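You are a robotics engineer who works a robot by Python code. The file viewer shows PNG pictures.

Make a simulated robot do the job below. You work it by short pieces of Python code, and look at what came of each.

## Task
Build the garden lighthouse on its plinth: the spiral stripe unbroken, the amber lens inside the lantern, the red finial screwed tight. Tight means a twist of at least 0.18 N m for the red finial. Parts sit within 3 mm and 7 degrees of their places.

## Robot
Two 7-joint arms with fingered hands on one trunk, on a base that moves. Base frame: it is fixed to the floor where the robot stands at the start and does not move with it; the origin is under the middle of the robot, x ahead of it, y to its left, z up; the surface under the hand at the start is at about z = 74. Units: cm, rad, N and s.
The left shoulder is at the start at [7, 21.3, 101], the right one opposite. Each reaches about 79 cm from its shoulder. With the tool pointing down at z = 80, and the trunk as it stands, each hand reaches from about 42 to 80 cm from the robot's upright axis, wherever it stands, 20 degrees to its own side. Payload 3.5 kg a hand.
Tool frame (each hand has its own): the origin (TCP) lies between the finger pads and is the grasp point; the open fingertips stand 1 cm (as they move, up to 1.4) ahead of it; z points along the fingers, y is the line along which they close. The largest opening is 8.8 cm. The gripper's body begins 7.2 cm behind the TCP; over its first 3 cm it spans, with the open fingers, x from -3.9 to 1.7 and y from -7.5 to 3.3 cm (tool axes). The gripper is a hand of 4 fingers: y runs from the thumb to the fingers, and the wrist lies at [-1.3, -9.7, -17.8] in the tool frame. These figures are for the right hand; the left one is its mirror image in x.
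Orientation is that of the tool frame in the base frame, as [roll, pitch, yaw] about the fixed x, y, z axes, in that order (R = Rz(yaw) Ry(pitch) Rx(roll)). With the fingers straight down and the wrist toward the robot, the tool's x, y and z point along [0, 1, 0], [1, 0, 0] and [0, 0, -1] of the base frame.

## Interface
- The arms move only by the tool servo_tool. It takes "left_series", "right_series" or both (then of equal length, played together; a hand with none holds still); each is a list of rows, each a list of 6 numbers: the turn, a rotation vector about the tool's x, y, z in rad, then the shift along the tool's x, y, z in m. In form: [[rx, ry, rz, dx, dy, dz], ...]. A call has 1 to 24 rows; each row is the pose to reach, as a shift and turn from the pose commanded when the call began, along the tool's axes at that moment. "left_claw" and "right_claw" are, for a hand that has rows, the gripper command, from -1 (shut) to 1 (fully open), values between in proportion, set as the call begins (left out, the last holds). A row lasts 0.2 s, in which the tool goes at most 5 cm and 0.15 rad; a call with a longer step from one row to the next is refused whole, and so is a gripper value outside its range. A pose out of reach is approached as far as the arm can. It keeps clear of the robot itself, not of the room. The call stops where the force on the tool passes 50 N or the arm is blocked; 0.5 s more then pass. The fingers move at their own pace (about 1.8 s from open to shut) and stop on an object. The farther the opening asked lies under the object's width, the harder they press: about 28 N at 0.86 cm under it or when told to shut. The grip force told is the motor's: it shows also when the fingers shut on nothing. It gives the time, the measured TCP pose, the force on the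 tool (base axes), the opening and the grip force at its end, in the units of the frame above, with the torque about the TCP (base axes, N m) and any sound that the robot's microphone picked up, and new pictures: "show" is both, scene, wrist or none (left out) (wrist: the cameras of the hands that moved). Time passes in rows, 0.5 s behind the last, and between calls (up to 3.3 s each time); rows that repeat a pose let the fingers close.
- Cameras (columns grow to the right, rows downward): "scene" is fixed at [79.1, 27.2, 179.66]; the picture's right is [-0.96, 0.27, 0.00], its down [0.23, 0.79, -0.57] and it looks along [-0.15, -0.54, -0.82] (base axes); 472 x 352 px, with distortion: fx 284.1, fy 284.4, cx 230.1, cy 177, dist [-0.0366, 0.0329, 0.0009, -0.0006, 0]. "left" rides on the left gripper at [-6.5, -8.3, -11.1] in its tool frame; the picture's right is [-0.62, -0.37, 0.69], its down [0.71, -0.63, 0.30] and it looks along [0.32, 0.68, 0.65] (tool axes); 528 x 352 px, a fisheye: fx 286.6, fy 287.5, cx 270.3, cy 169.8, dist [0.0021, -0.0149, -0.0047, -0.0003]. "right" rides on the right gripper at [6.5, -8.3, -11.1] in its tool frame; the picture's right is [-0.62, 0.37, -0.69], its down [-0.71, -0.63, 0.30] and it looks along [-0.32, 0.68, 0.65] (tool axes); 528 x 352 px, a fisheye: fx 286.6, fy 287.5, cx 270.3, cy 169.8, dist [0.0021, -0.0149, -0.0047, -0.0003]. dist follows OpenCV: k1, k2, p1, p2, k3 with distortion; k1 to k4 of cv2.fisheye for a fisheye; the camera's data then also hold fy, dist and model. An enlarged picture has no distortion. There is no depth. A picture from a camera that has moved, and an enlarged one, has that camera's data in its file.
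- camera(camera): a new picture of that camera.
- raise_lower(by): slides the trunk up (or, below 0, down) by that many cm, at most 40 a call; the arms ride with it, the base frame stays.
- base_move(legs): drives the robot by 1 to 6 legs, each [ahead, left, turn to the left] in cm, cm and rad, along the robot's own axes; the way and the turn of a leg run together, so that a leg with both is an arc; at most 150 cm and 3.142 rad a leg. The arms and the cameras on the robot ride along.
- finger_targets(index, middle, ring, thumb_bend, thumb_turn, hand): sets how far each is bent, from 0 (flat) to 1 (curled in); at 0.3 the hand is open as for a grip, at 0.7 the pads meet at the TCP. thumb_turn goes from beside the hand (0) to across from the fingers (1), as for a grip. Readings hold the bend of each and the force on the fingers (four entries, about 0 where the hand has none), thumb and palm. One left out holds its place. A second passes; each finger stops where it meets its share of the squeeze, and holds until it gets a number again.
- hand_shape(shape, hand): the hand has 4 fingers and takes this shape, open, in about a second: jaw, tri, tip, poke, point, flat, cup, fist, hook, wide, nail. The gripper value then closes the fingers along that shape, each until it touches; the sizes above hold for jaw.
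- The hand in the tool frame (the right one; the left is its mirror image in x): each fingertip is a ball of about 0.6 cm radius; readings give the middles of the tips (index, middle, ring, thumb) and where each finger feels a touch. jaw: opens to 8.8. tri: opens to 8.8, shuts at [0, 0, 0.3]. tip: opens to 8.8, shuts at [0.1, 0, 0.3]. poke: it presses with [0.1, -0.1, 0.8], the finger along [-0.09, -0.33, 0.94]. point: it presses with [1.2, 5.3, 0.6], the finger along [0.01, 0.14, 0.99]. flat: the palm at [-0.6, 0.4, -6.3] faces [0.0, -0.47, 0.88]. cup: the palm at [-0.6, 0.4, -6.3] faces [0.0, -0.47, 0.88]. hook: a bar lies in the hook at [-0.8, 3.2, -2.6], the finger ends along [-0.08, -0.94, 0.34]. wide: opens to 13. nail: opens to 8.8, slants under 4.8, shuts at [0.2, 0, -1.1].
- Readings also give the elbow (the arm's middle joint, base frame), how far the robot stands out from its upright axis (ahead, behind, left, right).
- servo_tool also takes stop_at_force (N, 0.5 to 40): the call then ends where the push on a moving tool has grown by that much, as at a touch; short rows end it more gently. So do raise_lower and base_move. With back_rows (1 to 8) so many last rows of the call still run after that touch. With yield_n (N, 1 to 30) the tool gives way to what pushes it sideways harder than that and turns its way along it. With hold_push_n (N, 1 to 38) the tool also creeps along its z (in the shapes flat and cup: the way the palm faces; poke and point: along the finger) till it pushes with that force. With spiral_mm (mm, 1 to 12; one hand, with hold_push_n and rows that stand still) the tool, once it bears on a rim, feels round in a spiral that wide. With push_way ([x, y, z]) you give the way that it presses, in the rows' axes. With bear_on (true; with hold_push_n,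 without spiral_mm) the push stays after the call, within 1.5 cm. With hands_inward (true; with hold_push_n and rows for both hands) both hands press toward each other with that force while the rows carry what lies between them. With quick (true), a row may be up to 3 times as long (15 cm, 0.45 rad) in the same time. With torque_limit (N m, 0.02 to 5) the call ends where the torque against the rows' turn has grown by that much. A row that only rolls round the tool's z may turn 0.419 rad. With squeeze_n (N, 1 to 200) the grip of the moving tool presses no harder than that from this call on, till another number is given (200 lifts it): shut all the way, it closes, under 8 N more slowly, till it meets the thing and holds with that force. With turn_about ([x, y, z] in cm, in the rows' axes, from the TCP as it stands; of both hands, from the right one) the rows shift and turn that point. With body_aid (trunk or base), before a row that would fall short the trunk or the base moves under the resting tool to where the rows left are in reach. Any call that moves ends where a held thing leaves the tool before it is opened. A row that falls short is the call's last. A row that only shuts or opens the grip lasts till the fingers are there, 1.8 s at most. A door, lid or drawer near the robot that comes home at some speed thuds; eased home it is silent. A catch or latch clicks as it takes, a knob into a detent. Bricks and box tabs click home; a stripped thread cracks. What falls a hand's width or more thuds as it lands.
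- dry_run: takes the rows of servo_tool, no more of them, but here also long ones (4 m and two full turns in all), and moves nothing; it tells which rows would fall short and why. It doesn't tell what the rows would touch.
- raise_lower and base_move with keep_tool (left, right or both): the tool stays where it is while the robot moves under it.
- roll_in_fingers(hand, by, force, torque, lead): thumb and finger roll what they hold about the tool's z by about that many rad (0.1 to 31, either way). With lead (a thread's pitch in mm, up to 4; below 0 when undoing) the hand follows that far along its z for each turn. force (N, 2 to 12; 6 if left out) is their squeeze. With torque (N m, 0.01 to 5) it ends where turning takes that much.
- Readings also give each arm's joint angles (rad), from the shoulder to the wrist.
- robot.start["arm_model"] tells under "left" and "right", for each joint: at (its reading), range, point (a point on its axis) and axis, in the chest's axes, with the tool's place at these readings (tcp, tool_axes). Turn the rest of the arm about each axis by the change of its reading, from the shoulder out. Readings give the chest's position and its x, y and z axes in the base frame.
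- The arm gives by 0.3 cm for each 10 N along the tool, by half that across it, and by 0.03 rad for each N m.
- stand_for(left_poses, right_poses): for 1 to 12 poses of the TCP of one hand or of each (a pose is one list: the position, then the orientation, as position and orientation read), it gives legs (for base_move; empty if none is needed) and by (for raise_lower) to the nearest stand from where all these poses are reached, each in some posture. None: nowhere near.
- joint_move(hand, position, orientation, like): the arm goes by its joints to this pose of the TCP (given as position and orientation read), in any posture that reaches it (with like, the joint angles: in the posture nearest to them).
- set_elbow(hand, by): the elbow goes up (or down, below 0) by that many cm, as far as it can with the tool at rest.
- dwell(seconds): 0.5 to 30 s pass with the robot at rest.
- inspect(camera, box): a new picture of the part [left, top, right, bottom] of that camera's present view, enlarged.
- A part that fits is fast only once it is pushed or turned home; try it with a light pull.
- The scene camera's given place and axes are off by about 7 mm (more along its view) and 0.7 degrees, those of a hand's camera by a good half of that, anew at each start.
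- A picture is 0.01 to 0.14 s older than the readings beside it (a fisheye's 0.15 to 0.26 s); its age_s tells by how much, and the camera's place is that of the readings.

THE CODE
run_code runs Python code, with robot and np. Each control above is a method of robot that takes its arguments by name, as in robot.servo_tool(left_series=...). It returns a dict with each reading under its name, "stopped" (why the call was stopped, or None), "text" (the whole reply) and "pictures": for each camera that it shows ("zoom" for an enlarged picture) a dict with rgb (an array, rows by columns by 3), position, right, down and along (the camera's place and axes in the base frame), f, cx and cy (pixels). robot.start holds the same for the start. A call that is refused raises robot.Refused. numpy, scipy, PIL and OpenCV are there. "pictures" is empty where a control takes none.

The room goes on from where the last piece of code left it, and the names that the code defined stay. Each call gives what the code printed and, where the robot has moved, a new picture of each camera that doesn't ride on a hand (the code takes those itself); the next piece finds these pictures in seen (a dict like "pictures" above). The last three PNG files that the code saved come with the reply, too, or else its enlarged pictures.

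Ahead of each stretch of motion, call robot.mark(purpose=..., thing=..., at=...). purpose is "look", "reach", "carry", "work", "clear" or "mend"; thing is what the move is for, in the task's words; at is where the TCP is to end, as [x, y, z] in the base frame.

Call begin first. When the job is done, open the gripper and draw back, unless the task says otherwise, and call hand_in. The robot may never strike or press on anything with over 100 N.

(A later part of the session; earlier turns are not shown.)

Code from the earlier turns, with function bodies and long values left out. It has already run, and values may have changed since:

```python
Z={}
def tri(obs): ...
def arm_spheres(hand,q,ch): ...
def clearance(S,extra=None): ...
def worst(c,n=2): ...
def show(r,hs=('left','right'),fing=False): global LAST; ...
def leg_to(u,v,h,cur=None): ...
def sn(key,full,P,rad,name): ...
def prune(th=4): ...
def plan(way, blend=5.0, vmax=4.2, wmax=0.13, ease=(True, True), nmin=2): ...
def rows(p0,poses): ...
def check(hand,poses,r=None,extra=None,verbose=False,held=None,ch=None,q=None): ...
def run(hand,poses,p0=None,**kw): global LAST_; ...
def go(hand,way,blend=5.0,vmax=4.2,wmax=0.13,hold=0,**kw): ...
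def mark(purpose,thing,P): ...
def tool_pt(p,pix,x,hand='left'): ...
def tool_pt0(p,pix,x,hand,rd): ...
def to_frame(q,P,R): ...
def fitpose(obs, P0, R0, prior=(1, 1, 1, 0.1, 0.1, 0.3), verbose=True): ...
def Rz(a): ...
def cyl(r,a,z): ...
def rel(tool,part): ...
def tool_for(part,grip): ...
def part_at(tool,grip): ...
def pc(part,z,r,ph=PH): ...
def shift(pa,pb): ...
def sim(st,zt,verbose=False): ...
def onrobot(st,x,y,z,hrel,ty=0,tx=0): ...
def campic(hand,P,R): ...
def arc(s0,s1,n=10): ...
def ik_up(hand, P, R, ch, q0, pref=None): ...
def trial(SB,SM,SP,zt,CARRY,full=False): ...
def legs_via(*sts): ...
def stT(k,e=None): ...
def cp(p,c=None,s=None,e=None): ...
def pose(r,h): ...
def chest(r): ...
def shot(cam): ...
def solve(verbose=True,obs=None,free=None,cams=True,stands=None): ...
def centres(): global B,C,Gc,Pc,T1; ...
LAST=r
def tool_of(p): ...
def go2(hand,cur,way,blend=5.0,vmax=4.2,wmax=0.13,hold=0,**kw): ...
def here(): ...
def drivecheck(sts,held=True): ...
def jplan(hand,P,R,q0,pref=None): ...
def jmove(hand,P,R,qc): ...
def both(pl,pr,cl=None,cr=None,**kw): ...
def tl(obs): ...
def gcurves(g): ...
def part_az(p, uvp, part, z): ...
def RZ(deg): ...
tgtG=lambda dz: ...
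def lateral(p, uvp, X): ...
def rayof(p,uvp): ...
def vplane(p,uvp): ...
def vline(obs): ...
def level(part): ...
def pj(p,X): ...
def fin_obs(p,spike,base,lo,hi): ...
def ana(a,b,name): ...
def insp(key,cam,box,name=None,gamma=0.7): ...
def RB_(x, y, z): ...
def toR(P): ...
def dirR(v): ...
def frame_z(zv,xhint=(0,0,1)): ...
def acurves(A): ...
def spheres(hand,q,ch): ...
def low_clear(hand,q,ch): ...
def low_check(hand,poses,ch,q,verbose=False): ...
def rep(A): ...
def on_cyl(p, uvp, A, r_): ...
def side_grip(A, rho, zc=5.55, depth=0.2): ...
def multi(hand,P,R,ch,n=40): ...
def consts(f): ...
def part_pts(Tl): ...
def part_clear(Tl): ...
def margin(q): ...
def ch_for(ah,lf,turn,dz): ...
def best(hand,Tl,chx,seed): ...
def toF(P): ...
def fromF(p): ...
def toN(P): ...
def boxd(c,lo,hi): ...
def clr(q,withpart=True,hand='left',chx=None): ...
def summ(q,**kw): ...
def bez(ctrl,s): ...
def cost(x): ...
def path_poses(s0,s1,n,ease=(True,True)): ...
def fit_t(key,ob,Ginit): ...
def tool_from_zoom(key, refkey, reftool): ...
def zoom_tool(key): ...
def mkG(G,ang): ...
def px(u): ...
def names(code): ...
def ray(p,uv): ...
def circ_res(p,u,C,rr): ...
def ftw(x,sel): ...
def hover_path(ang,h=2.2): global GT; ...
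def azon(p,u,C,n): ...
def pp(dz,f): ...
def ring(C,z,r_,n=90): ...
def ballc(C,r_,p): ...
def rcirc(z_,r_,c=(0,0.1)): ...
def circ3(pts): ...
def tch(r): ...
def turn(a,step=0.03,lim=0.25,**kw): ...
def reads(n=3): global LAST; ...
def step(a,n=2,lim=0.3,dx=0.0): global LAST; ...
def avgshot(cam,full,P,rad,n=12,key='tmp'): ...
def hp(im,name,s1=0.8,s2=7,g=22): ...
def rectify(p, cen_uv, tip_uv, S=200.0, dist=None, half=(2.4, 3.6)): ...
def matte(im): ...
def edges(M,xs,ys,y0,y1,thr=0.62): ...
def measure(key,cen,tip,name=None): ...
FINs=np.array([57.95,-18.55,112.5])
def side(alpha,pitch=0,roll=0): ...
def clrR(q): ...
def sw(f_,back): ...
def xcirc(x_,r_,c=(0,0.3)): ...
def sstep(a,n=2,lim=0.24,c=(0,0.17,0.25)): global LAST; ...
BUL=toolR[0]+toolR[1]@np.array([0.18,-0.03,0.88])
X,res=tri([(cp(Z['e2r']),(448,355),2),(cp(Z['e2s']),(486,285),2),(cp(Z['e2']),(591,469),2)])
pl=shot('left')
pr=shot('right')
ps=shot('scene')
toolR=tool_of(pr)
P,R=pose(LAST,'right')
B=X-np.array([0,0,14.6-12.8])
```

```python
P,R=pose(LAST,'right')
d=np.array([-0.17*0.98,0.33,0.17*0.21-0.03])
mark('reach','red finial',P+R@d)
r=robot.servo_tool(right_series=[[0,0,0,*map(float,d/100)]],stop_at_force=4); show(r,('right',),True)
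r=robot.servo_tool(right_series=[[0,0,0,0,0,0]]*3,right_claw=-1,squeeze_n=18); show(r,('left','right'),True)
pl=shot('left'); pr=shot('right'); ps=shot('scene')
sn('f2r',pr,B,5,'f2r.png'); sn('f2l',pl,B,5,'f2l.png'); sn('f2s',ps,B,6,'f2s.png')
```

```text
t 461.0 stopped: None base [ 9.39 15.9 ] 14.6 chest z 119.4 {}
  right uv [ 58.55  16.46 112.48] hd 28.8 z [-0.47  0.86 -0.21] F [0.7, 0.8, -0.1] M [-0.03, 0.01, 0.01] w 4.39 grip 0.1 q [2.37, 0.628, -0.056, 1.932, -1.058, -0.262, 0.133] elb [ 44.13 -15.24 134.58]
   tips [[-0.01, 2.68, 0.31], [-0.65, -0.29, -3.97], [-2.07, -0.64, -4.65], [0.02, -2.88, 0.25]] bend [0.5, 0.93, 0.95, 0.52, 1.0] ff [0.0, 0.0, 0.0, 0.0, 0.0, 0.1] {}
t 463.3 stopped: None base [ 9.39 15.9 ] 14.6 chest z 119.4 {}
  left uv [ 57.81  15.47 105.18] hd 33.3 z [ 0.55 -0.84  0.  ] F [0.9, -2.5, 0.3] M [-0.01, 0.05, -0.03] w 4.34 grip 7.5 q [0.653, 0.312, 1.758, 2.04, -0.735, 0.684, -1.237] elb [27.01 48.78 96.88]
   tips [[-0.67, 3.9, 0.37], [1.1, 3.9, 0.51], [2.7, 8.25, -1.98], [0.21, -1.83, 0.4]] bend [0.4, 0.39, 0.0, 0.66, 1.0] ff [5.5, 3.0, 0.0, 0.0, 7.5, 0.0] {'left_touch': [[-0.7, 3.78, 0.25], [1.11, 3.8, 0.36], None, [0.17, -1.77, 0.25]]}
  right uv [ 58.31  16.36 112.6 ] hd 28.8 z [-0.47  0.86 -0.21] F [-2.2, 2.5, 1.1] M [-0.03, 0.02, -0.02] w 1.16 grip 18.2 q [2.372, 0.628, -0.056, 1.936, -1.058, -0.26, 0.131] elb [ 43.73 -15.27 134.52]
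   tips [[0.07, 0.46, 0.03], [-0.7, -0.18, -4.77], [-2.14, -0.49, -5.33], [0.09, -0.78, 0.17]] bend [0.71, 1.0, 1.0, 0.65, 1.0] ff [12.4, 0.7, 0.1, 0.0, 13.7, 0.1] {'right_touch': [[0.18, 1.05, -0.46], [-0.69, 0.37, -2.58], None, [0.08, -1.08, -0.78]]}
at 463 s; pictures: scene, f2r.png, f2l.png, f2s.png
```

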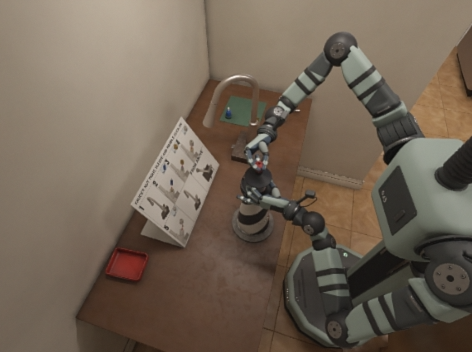

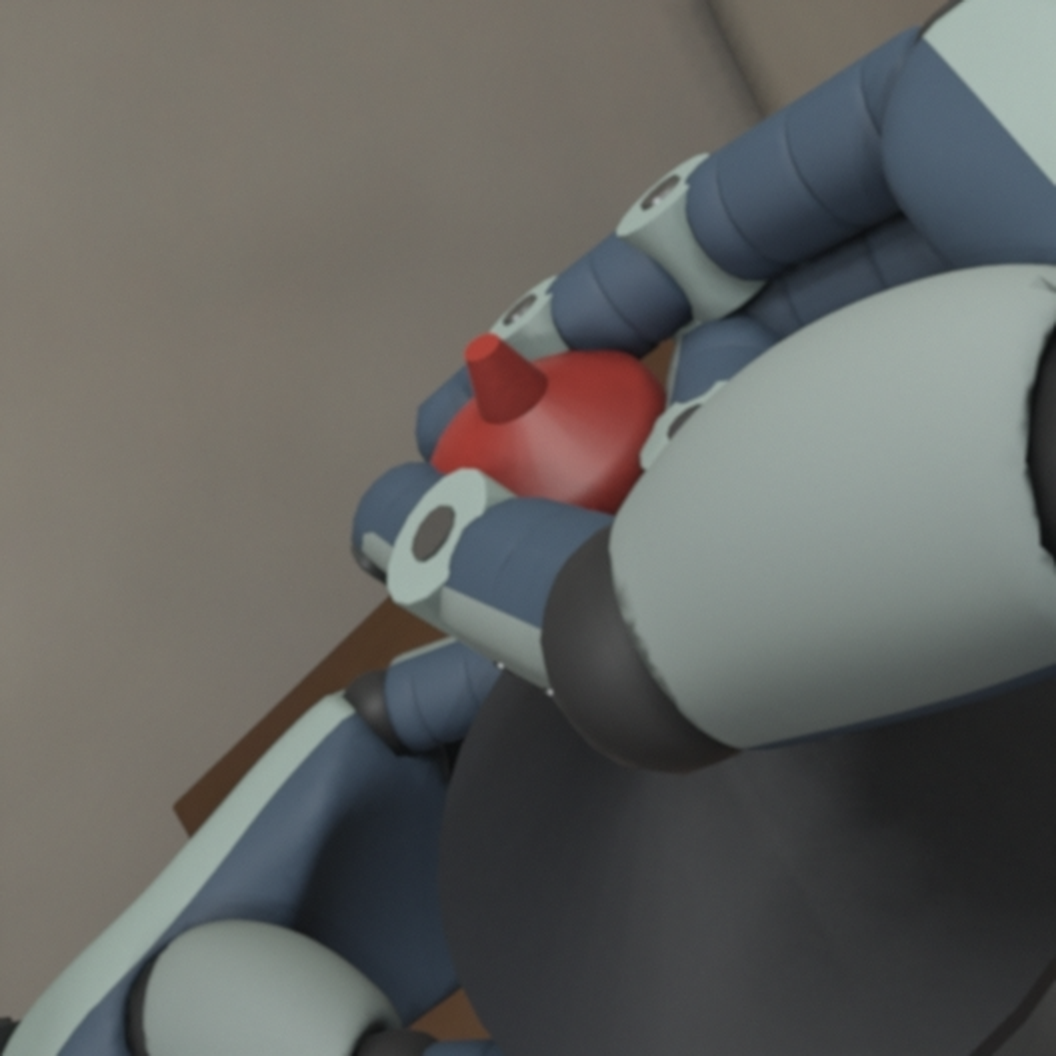

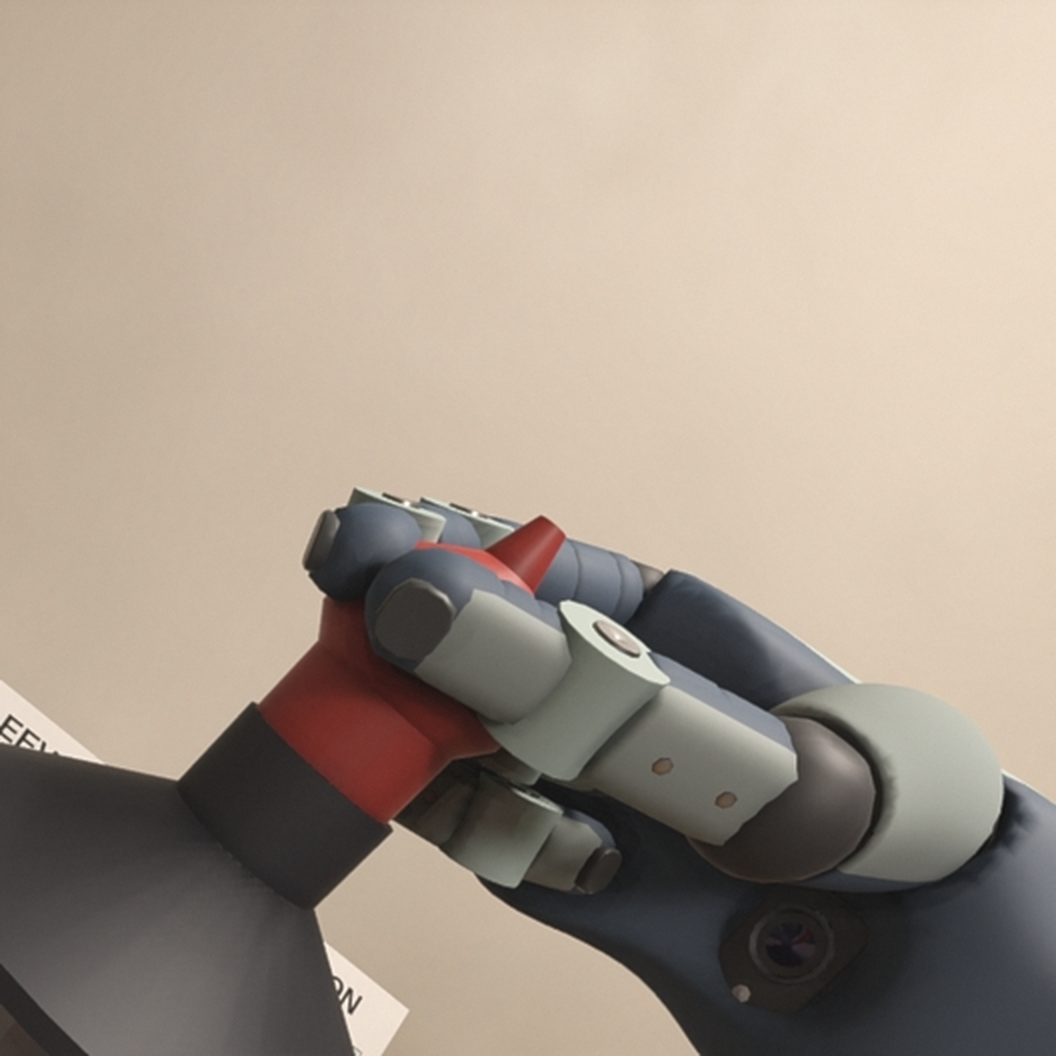

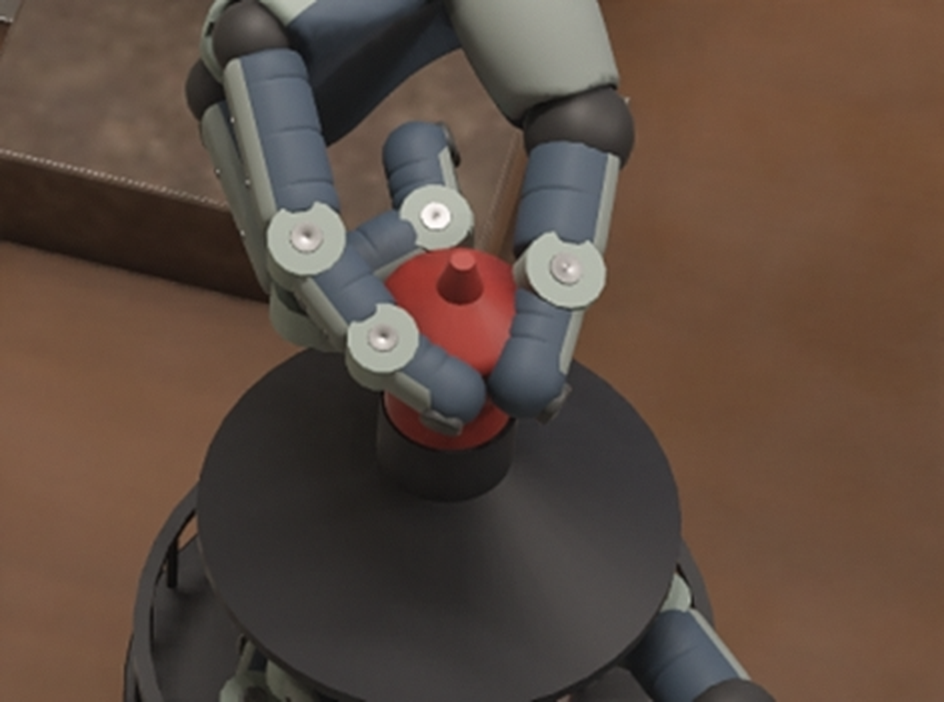

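```python
X2,res=tri([(cp(Z['f2r']),(484,345),2),(cp(Z['f2s']),(462,261),2),(cp(Z['f2l']),(551,522),2)])
X1,res1=tri([(cp(Z['f1r']),(440,352),2),(cp(Z['f1s']),(484,292),2),(cp(Z['f1l']),(532,497),2)])
print(X1,res1,X2,res)
toolR=tool_of(pr); P,R=pose(LAST,'right')
for nm,Xx in (('spike',X2),('barrel',X2-np.array([0,0,1.8]))):
    print(nm,R.T@(Xx-P), toolR[1].T@(Xx-toolR[0]))
# thumb IP hub top, and tips
H,res=tri([(cp(Z['f2r']),(433,532),2),(cp(Z['f2s']),(566,268),2),(cp(Z['f2l']),(618,637),2)]); print('thumb hub',H,res,H-X2,toolR[1].T@(H-toolR[0]))
H,res=tri([(cp(Z['f2r']),(519,310),2),(cp(Z['f2s']),(383,338),2),(cp(Z['f2l']),(400,502),2)]); print('index dip hub',H,res,H-X2,toolR[1].T@(H-toolR[0]))
H,res=tri([(cp(Z['f2r']),(660,192),2),(cp(Z['f2s']),(306,236),2),(cp(Z['f2l']),(465,510),2)]); print('index pip hub',H,res,H-X2,toolR[1].T@(H-toolR[0]))
H,res=tri([(cp(Z['f2r']),(405,520),2),(cp(Z['f2s']),(527,382),2),(cp(Z['f2l']),(425,615),2)]); print('thumb tip',H,res,H-X2,toolR[1].T@(H-toolR[0]))
H,res=tri([(cp(Z['f2r']),(455,425),2),(cp(Z['f2s']),(452,392),2),(cp(Z['f2l']),(360,552),2)]); print('index tip',H,res,H-X2,toolR[1].T@(H-toolR[0]))
print(LAST['text'])
```

```text
[ 57.9  -18.21 114.3 ] [0.12, 0.05, 0.13] [ 57.97 -18.83 114.28] [0.13, 0.1, 0.12]
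spike [ 1.38  0.09 -1.56] [ 1.35 -0.04 -1.82]
barrel [-0.38  0.1  -1.19] [-0.41 -0.04 -1.44]
thumb hub [ 56.12 -18.66 113.67] [0.15, 0.12, 0.14] [-1.85  0.17 -0.61] [ 0.76 -1.9  -1.64]
index dip hub [ 59.48 -18.25 113.45] [0.16, 0.1, 0.15] [ 1.51  0.58 -0.83] [ 0.69  1.42 -0.98]
index pip hub [ 60.26 -20.14 114.08] [0.16, 0.1, 0.14] [ 2.29 -1.3  -0.2 ] [ 0.92  2.32 -2.9 ]
thumb tip [ 57.17 -17.27 112.64] [0.25, 0.14, 0.24] [-0.8   1.56 -1.64] [ 0.06 -0.94 -0.  ]
index tip [ 58.52 -17.34 112.71] [0.2, 0.11, 0.19] [ 0.55  1.49 -1.57] [ 0.13  0.41 -0.  ]
clock: 463.3
left_position: [57.16, -18.15, 105.18]
left_orientation: [-0.578, 1.565, -2.135]
left_contact_force: [0.9, -2.5, 0.3]
left_mean force: [0.05, -1.11, -0.12]
left_moment: [-0.01, 0.05, -0.03]
left_gripper_width: 4.34
left_finger_force: 7.5
left_shape: fingers
left_bend: [0.4, 0.39, 0.0, 0.66, 1.0]
left_finger forces: [5.5, 3.0, 0.0, 0.0, 7.5, 0.0]
left_fingertips: [[-0.67, 3.9, 0.37], [1.1, 3.9, 0.51], [2.7, 8.25, -1.98], [0.21, -1.83, 0.4]]
left_touch: [[-0.7, 3.78, 0.25], [1.11, 3.8, 0.36], -, [0.17, -1.77, 0.25]]
left_joint angles: [0.653, 0.312, 1.758, 2.04, -0.735, 0.684, -1.237]
left_elbow: [49.01, 26.59, 96.88]
right_position: [58.06, -17.67, 112.6]
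right_orientation: [-3.131, -1.363, 1.495]
right_contact_force: [-2.2, 2.5, 1.1]
right_mean force: [-0.18, 0.57, 0.6]
right_moment: [-0.03, 0.02, -0.02]
right_gripper_width: 1.16
right_finger_force: 18.2
right_shape: tip
right_bend: [0.71, 1.0, 1.0, 0.65, 1.0]
right_finger forces: [12.4, 0.7, 0.1, 0.0, 13.7, 0.1]
right_fingertips: [[0.07, 0.46, 0.03], [-0.7, -0.18, -4.77], [-2.14, -0.49, -5.33], [0.09, -0.78, 0.17]]
right_touch: [[0.18, 1.05, -0.46], [-0.69, 0.37, -2.58], -, [0.08, -1.08, -0.78]]
right_joint angles: [2.372, 0.628, -0.056, 1.936, -1.058, -0.26, 0.131]
right_elbow: [28.65, -36.4, 134.52]
right joints allow a turn about the tool's z of: [2.967, -1.396]
trunk travel left (down, up): [-75.8, 8.2]
robot x, y, heading: [16.47, 8.35, -0.313]
stands out: [54.6, 26.5, 33.5, 45.8]
chest position: [16.78, 7.92, 119.4]
chest axes: [[0.9511, -0.3089, -0.0026], [0.3089, 0.9511, 0.001], [0.0022, -0.0017, 1.0]]
at 463 s; pictures: none, as the robot has not moved
```

```python
UPT=np.array([np.cos(np.radians(12)),0,-np.sin(np.radians(12))])
CB=[-0.4,0.03,-1.3]
def cstep(a,n=2,lim=0.24,d=(0,0,0),**kw):
    global LAST
    d=np.array(d,float)/100
    rws=[[*map(float,-a*(i+1)/n*UPT),*map(float,d*(i+1)/n)] for i in range(n)]
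    r=robot.servo_tool(right_series=rws,torque_limit=lim,turn_about=list(CB),**kw); LAST=r
    ex=[l for l in r['text'].splitlines() if not l.startswith(('left_','right_','chest','robot','trunk','stands','clock','right joints'))]
    print('t',r['clock'],r['stopped'],ex,'MR',r['right_moment'],'ML',r['left_moment'],'F',r['right_contact_force'],'FL',r['left_contact_force'],'ff',r['right_finger forces'],'w',r['right_gripper_width'],r.get('right_touch'),'Lff',r['left_finger forces'])
    return r
mark('work','red finial',pose(LAST,'right')[0])
r=cstep(0.08,3,0.22,d=(0.08,-0.18,0.38))
pl=shot('left'); pr=shot('right'); ps=shot('scene')
sn('f3r',pr,B,5,'f3r.png'); sn('f3l',pl,B,5,'f3l.png'); sn('f3s',ps,B,6,'f3s.png')
```

```text
t 464.4 None [] MR [-0.09, -0.03, 0.01] ML [0.02, -0.01, 0.0] F [1.2, 1.0, 1.8] FL [-0.3, -1.3, 0.4] ff [13.1, 9.8, 0.0, 0.1, 15.6, 0.0] w 0.94 [[0.15, 1.24, -1.09], [-0.77, 0.47, -2.7], None, [0.15, -1.15, -0.86]] Lff [4.6, 2.3, 0.0, 0.0, 7.7, 0.1]
at 464 s; pictures: scene, f3r.png, f3l.png, f3s.png
```

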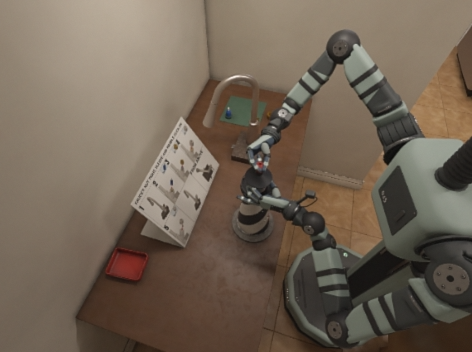

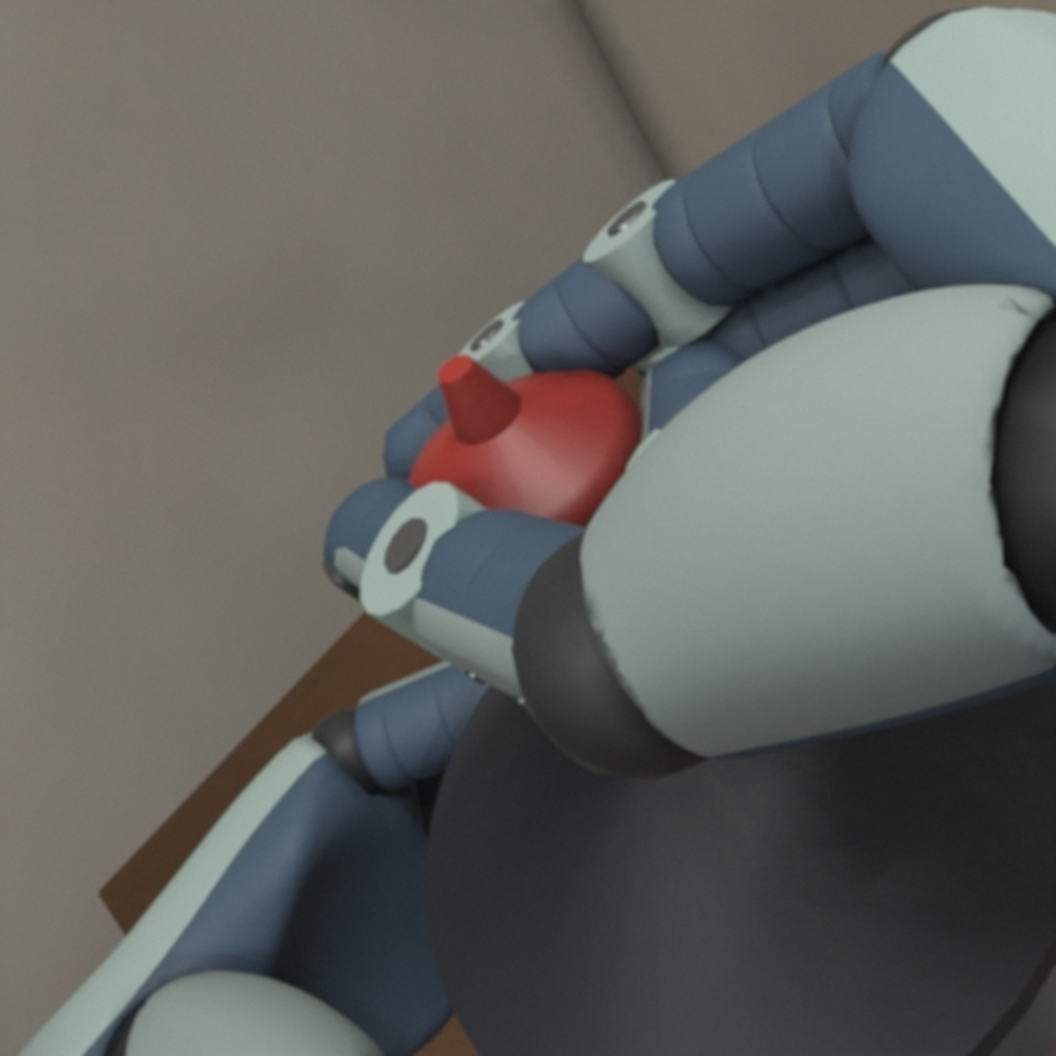

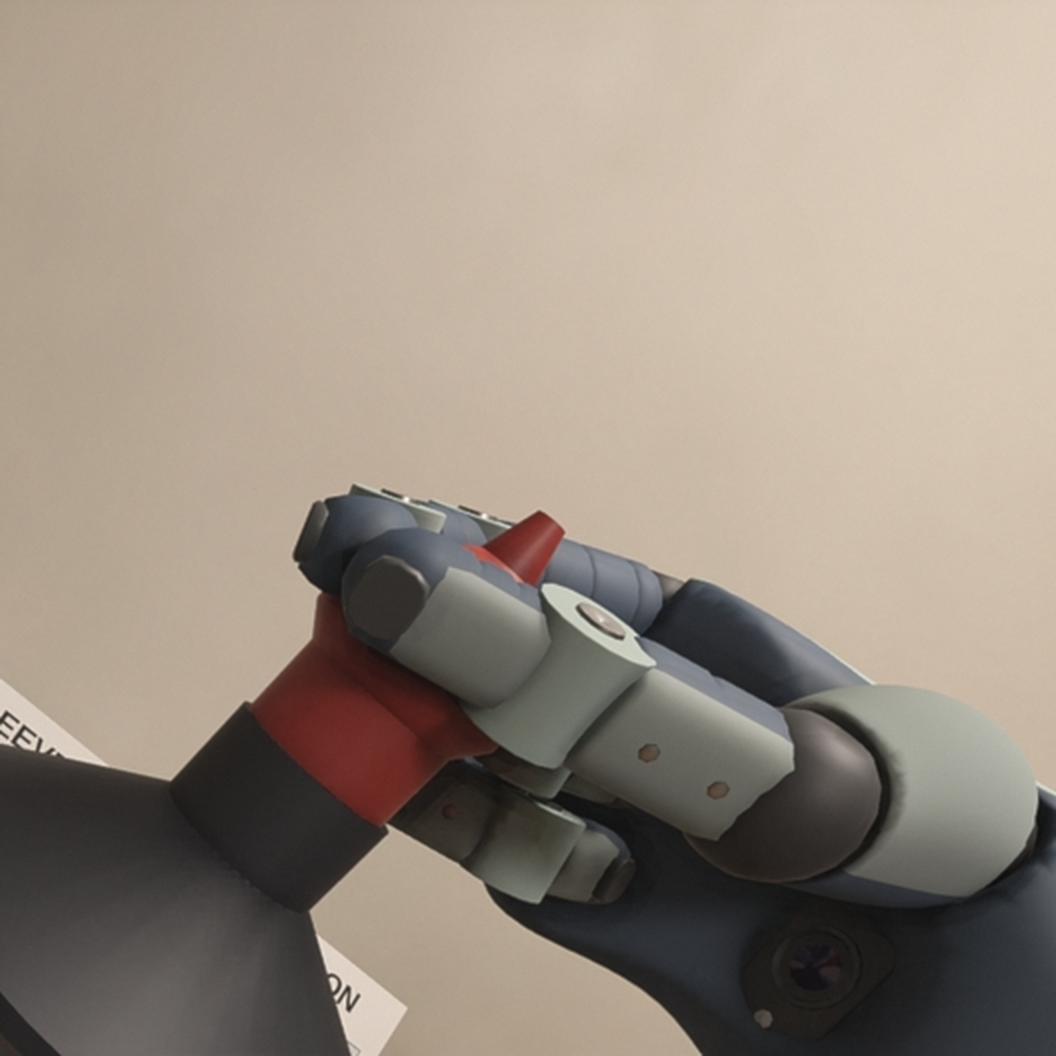

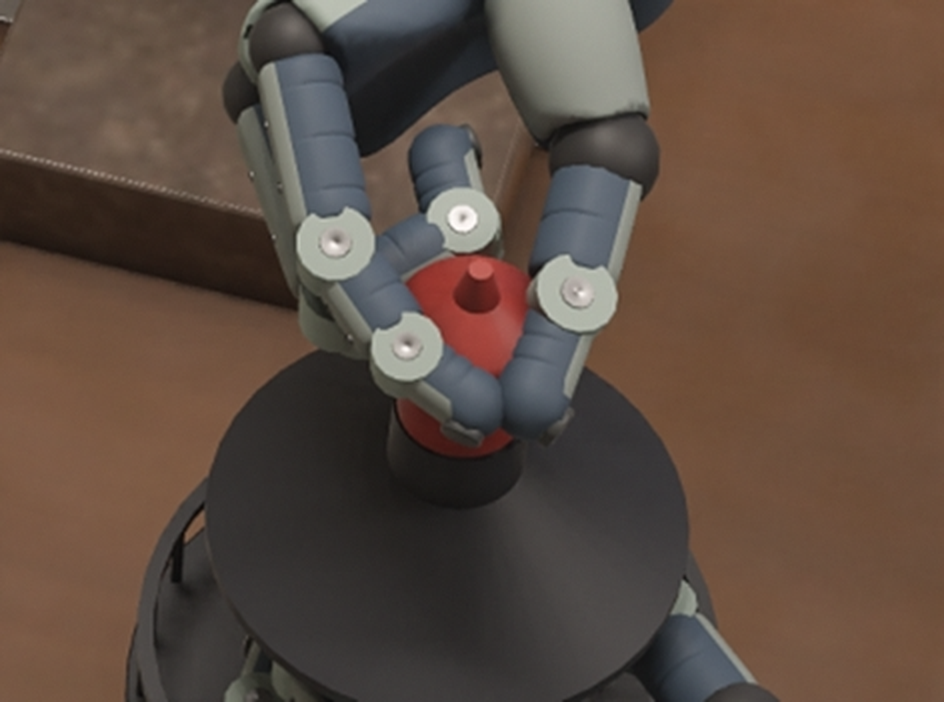

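```python
CB=[-0.4,0.05,-1.45]
for i in range(2):
    r=cstep(0.08,2,0.22)
    if r['stopped'] or r['right_moment'][2]>0.19: break
pl=shot('left'); pr=shot('right'); ps=shot('scene')
sn('f4r',pr,B,5,'f4r.png'); sn('f4l',pl,B,5,'f4l.png'); sn('f4s',ps,B,6,'f4s.png')
```

```text
t 465.1 None [] MR [-0.08, -0.01, 0.08] ML [0.0, 0.02, -0.04] F [-0.1, 0.4, 0.4] FL [-1.4, 0.0, -0.2] ff [13.1, 11.1, 0.0, 0.1, 16.8, 0.0] w 0.93 [[0.21, 1.16, -1.1], [-0.78, 0.38, -2.83], None, [0.2, -1.09, -0.91]] Lff [4.7, 2.4, 0.0, 0.0, 7.8, 0.0]
t 466.0 None [] MR [-0.09, 0.0, 0.05] ML [0.0, 0.04, -0.03] F [1.8, 2.0, 4.5] FL [0.2, -1.1, -1.0] ff [1.0, 5.4, 0.0, 0.1, 2.3, 0.1] w 0.82 [[-0.16, 1.18, -1.14], [-0.81, 0.5, -2.83], None, [0.08, -1.17, -1.53]] Lff [4.6, 2.0, 0.0, 0.1, 7.1, 0.0]
at 466 s; pictures: scene, f4r.png, f4l.png, f4s.png
```

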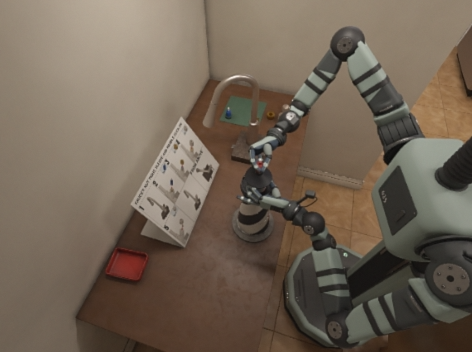

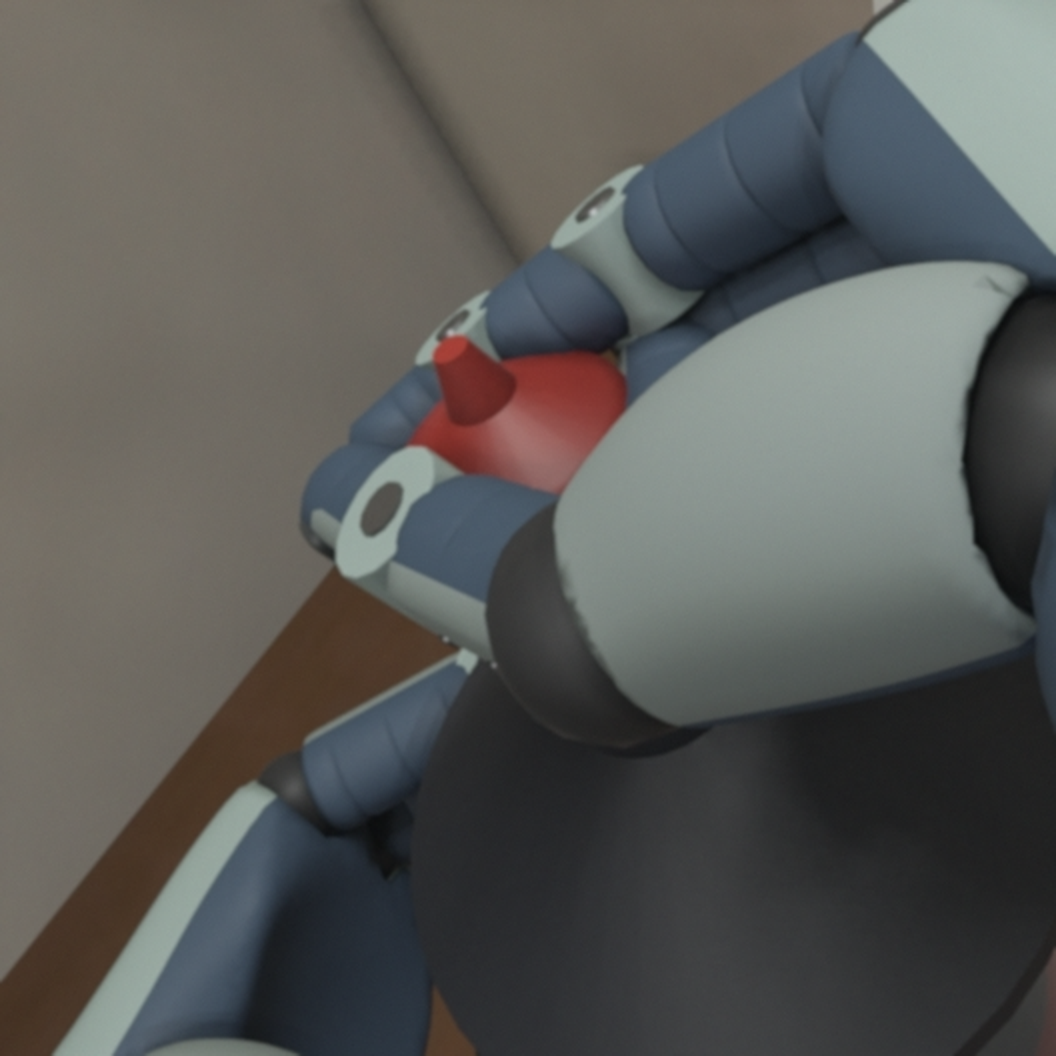

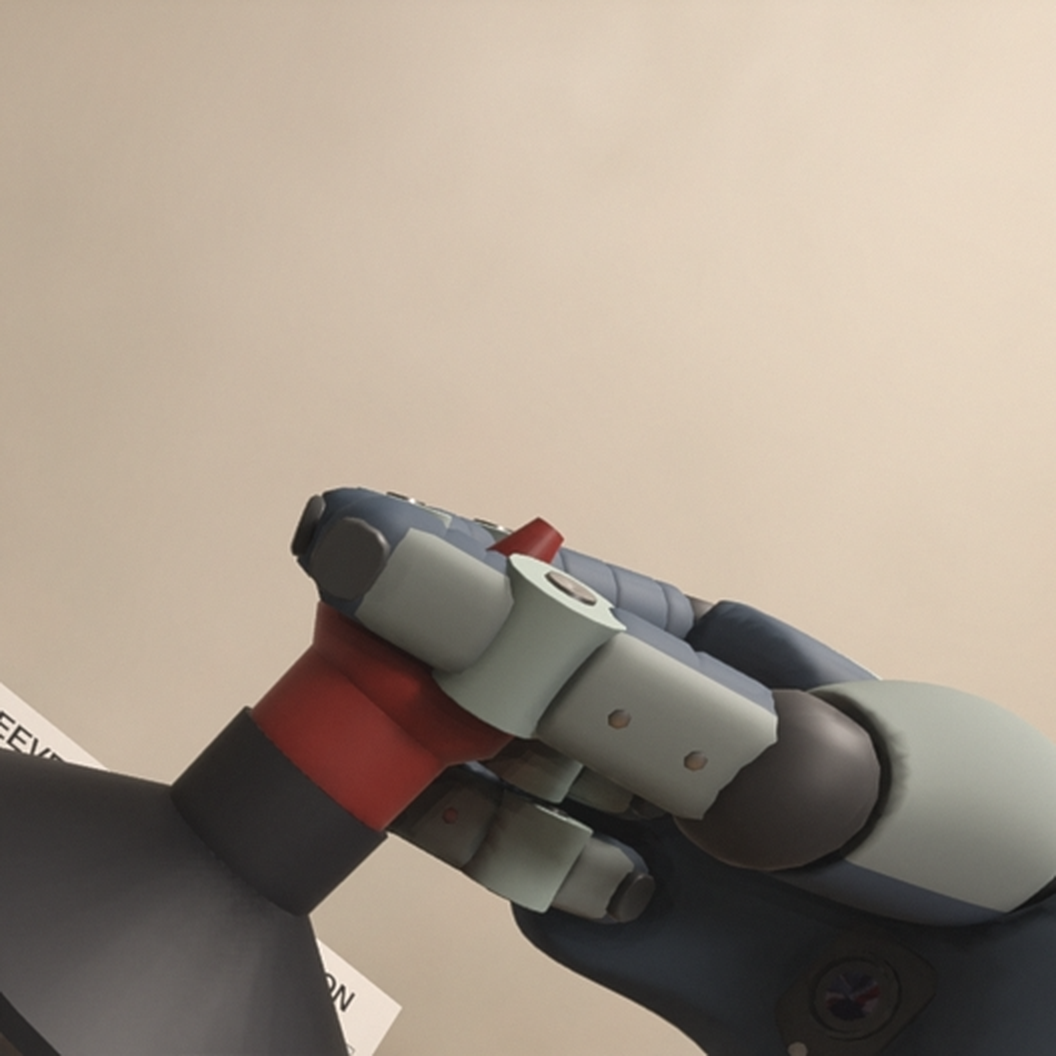

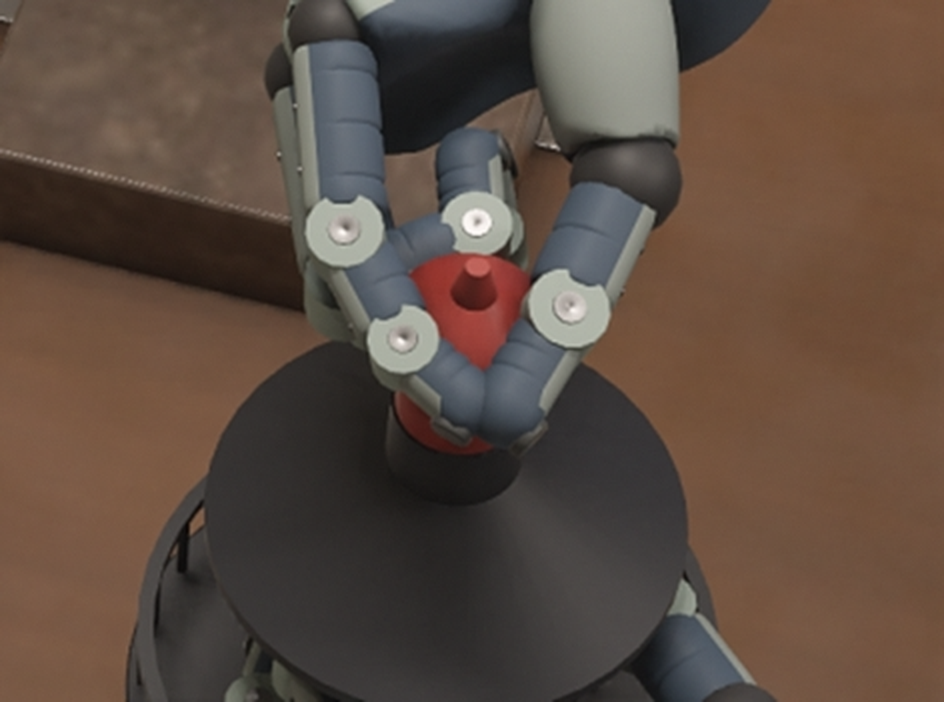

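```python
P,R=pose(LAST,'right')
d=-0.48*UPT+np.array([0,0,-0.15])
mark('mend','red finial',P+R@d)
rws=[[0,0,0,0,0,0],[0,0,0,0,0,-0.001]]
for f in (0.3,0.7,1.0):
    rws.append([*map(float,0.27*f*UPT),*map(float,(np.array([0,0,-0.15])-0.48*UPT*f)/100)])
print(robot.dry_run(right_series=rws)['text'][:300])
r=robot.servo_tool(right_series=rws,right_claw=-0.32,turn_about=list(CB),stop_at_force=8); show(r,('left','right'),True)
pl=shot('left'); pr=shot('right'); ps=shot('scene')
sn('f5r',pr,B,5,'f5r.png'); sn('f5l',pl,B,5,'f5l.png'); sn('f5s',ps,B,6,'f5s.png')
```

```text
every row is in reach
right fingertips at the last pose, as now bent (base frame): [[58.4, -17.4, 112.2], [58.0, -22.5, 112.4], [57.7, -23.2, 111.1], [58.0, -17.3, 112.4]]
t 469.1 stopped: None base [ 9.39 15.9 ] 14.6 chest z 119.44 {}
  left uv [ 57.69  15.55 105.28] hd 33.5 z [ 0.55 -0.83  0.01] F [-0.1, 2.5, 2.3] M [-0.01, 0.0, 0.04] w 4.26 grip 8.2 q [0.651, 0.314, 1.758, 2.047, -0.742, 0.684, -1.243] elb [26.65 48.78 96.75]
   tips [[-0.74, 3.82, 0.39], [1.12, 3.73, 0.45], [2.7, 8.25, -1.98], [0.29, -1.97, 0.38]] bend [0.4, 0.4, 0.0, 0.66, 1.0] ff [4.2, 2.8, 0.0, 0.0, 8.2, 0.0] {'left_touch': [[-0.67, 3.74, 0.3], [1.1, 3.74, 0.42], None, [0.28, -1.83, 0.39]]}
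  right uv [ 58.01  16.41 111.99] hd 30.3 z [-0.49  0.84 -0.21] F [0.6, -2.0, -1.7] M [0.06, 0.02, 0.0] w 2.91 grip 0.0 q [2.344, 0.635, -0.042, 1.92, -1.066, -0.288, 0.12] elb [ 44.62 -15.4  133.39]
   tips [[-0.03, 2.09, 0.29], [-0.61, -0.38, -3.85], [-2.12, -0.59, -4.68], [0.04, -2.2, 0.32]] bend [0.56, 0.92, 0.95, 0.57, 1.0] ff [0.0, 2.9, 0.0, 0.1, 0.0, 0.1] {'right_touch': [None, [-0.42, 0.28, -2.12], None, None]}
at 469 s; pictures: scene, f5r.png, f5l.png, f5s.png
```

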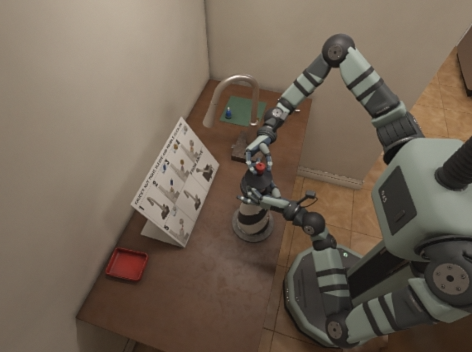

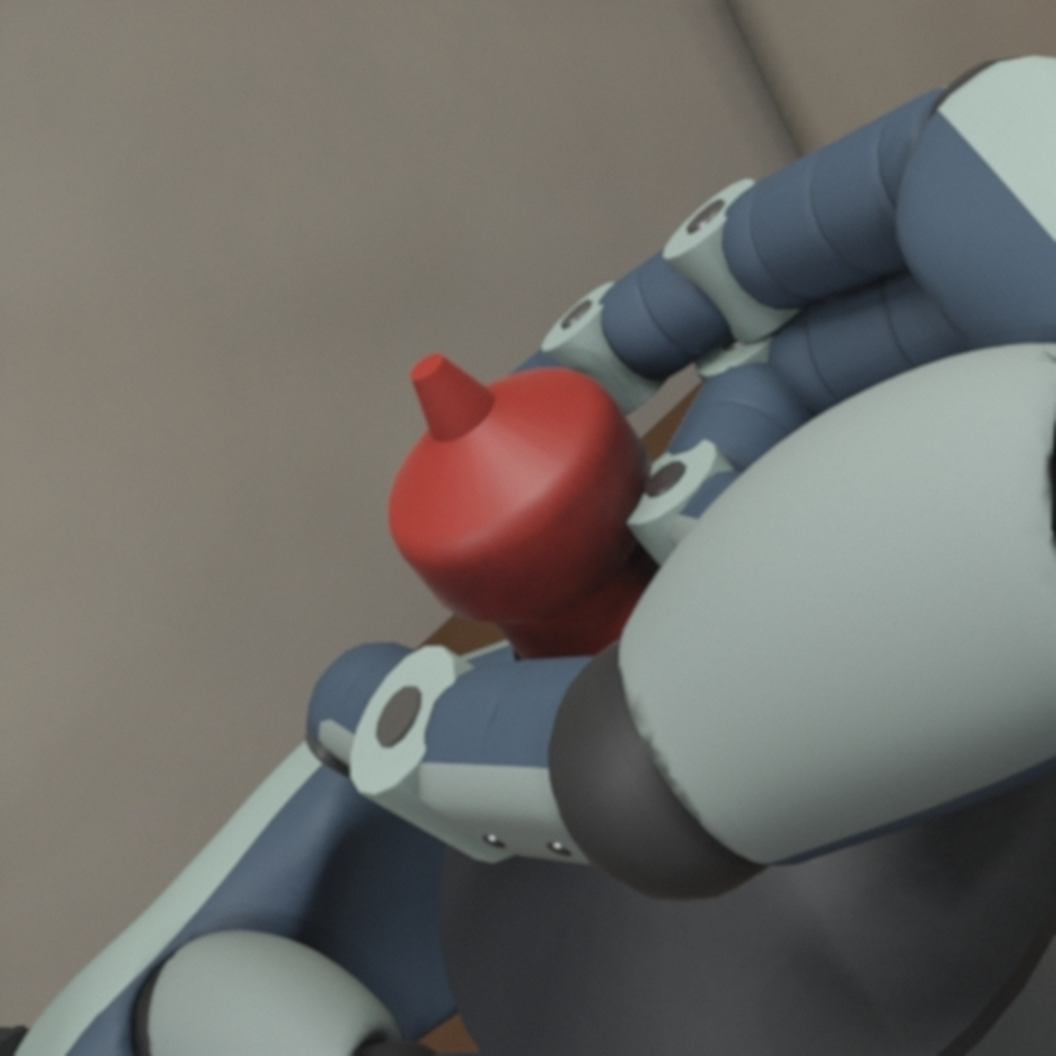

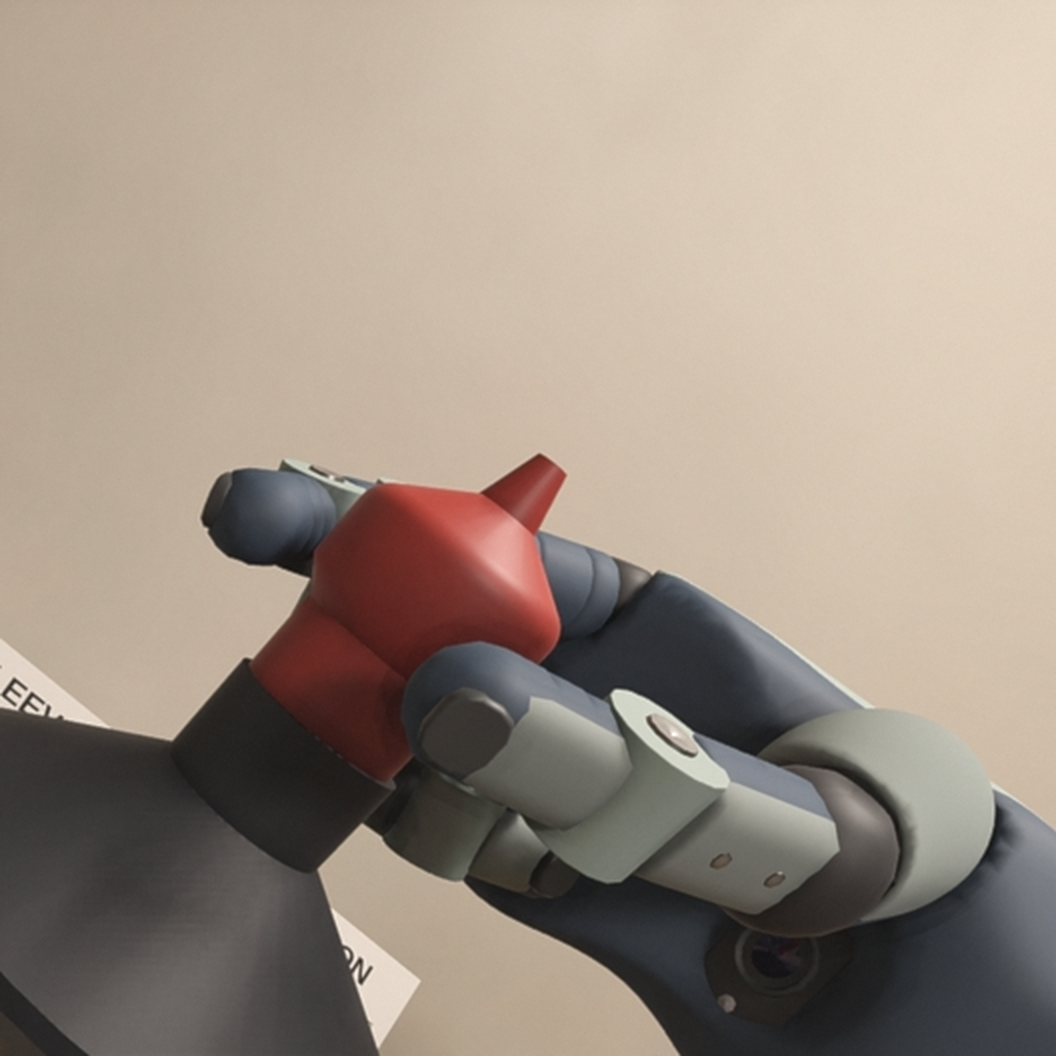

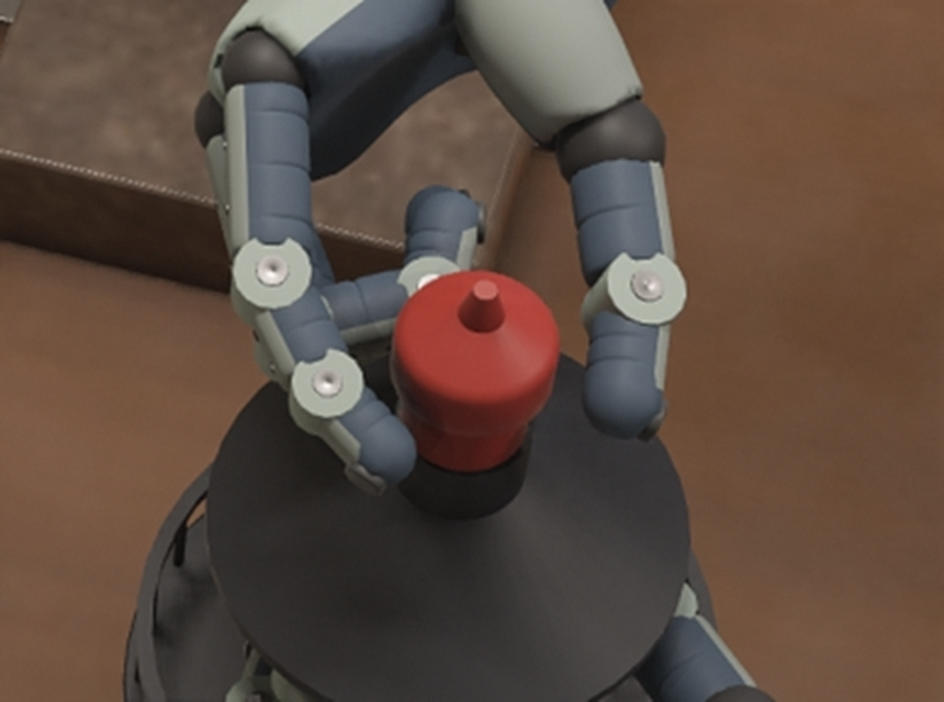

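```python
X5,res=tri([(cp(Z['f5r']),(428,366),2),(cp(Z['f5s']),(486,290),2),(cp(Z['f5l']),(553,465),2)]); print(X5,res)
toolR=tool_of(pr); P,R=pose(LAST,'right')
for nm,Xx in (('spike',X5),('barrel',X5-np.array([0,0,1.8]))):
    print(nm,R.T@(Xx-P), toolR[1].T@(Xx-toolR[0]))
for nm,a,b,c in (('thumb hub',(398,716),(648,287),(674,735)),('index dip hub',(577,315),(328,381),(324,473)),('thumb tip',(372,708),(623,398),(472,710))):
    H,res=tri([(cp(Z['f5r']),a,2),(cp(Z['f5s']),b,2),(cp(Z['f5l']),c,2)]); print(nm,H,res,H-X5,toolR[1].T@(H-toolR[0]))
H,res=tri([(cp(Z['f5s']),(385,452),2),(cp(Z['f5l']),(262,517),2)]); print('index tip',H,res,H-X5,toolR[1].T@(H-toolR[0]))
H,res=tri([(cp(Z['f5s']),(428,283),2),(cp(Z['f5r']),(665,480),2)]); print('middle dip hub',H,res,H-X5,toolR[1].T@(H-toolR[0]))
print(LAST['left_mean force'] if 'left_mean force' in LAST else None)
```

```text
[ 57.84 -18.11 114.41] [0.05, 0.08, 0.05]
spike [ 2.22  0.14 -1.21] [ 2.24  0.06 -1.34]
barrel [ 0.46  0.14 -0.84] [ 0.48  0.07 -0.97]
thumb hub [ 54.7  -18.44 113.02] [0.04, 0.11, 0.09] [-3.14 -0.33 -1.4 ] [ 0.77 -3.06 -1.5 ]
index dip hub [ 60.48 -18.08 112.86] [0.07, 0.08, 0.05] [ 2.64  0.03 -1.55] [ 0.75  2.7  -0.9 ]
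thumb tip [ 55.54 -17.   111.99] [0.08, 0.11, 0.06] [-2.3   1.11 -2.42] [ 0.07 -2.27  0.15]
index tip [ 59.79 -17.12 111.96] [0.06, 0.06] [ 1.95  0.99 -2.46] [0.06 1.98 0.2 ]
middle dip hub [ 58.05 -19.84 112.36] [0.13, 0.13] [ 0.21 -1.73 -2.05] [-0.13  0.35 -2.6 ]
None
at 469 s; pictures: none, as the robot has not moved
```

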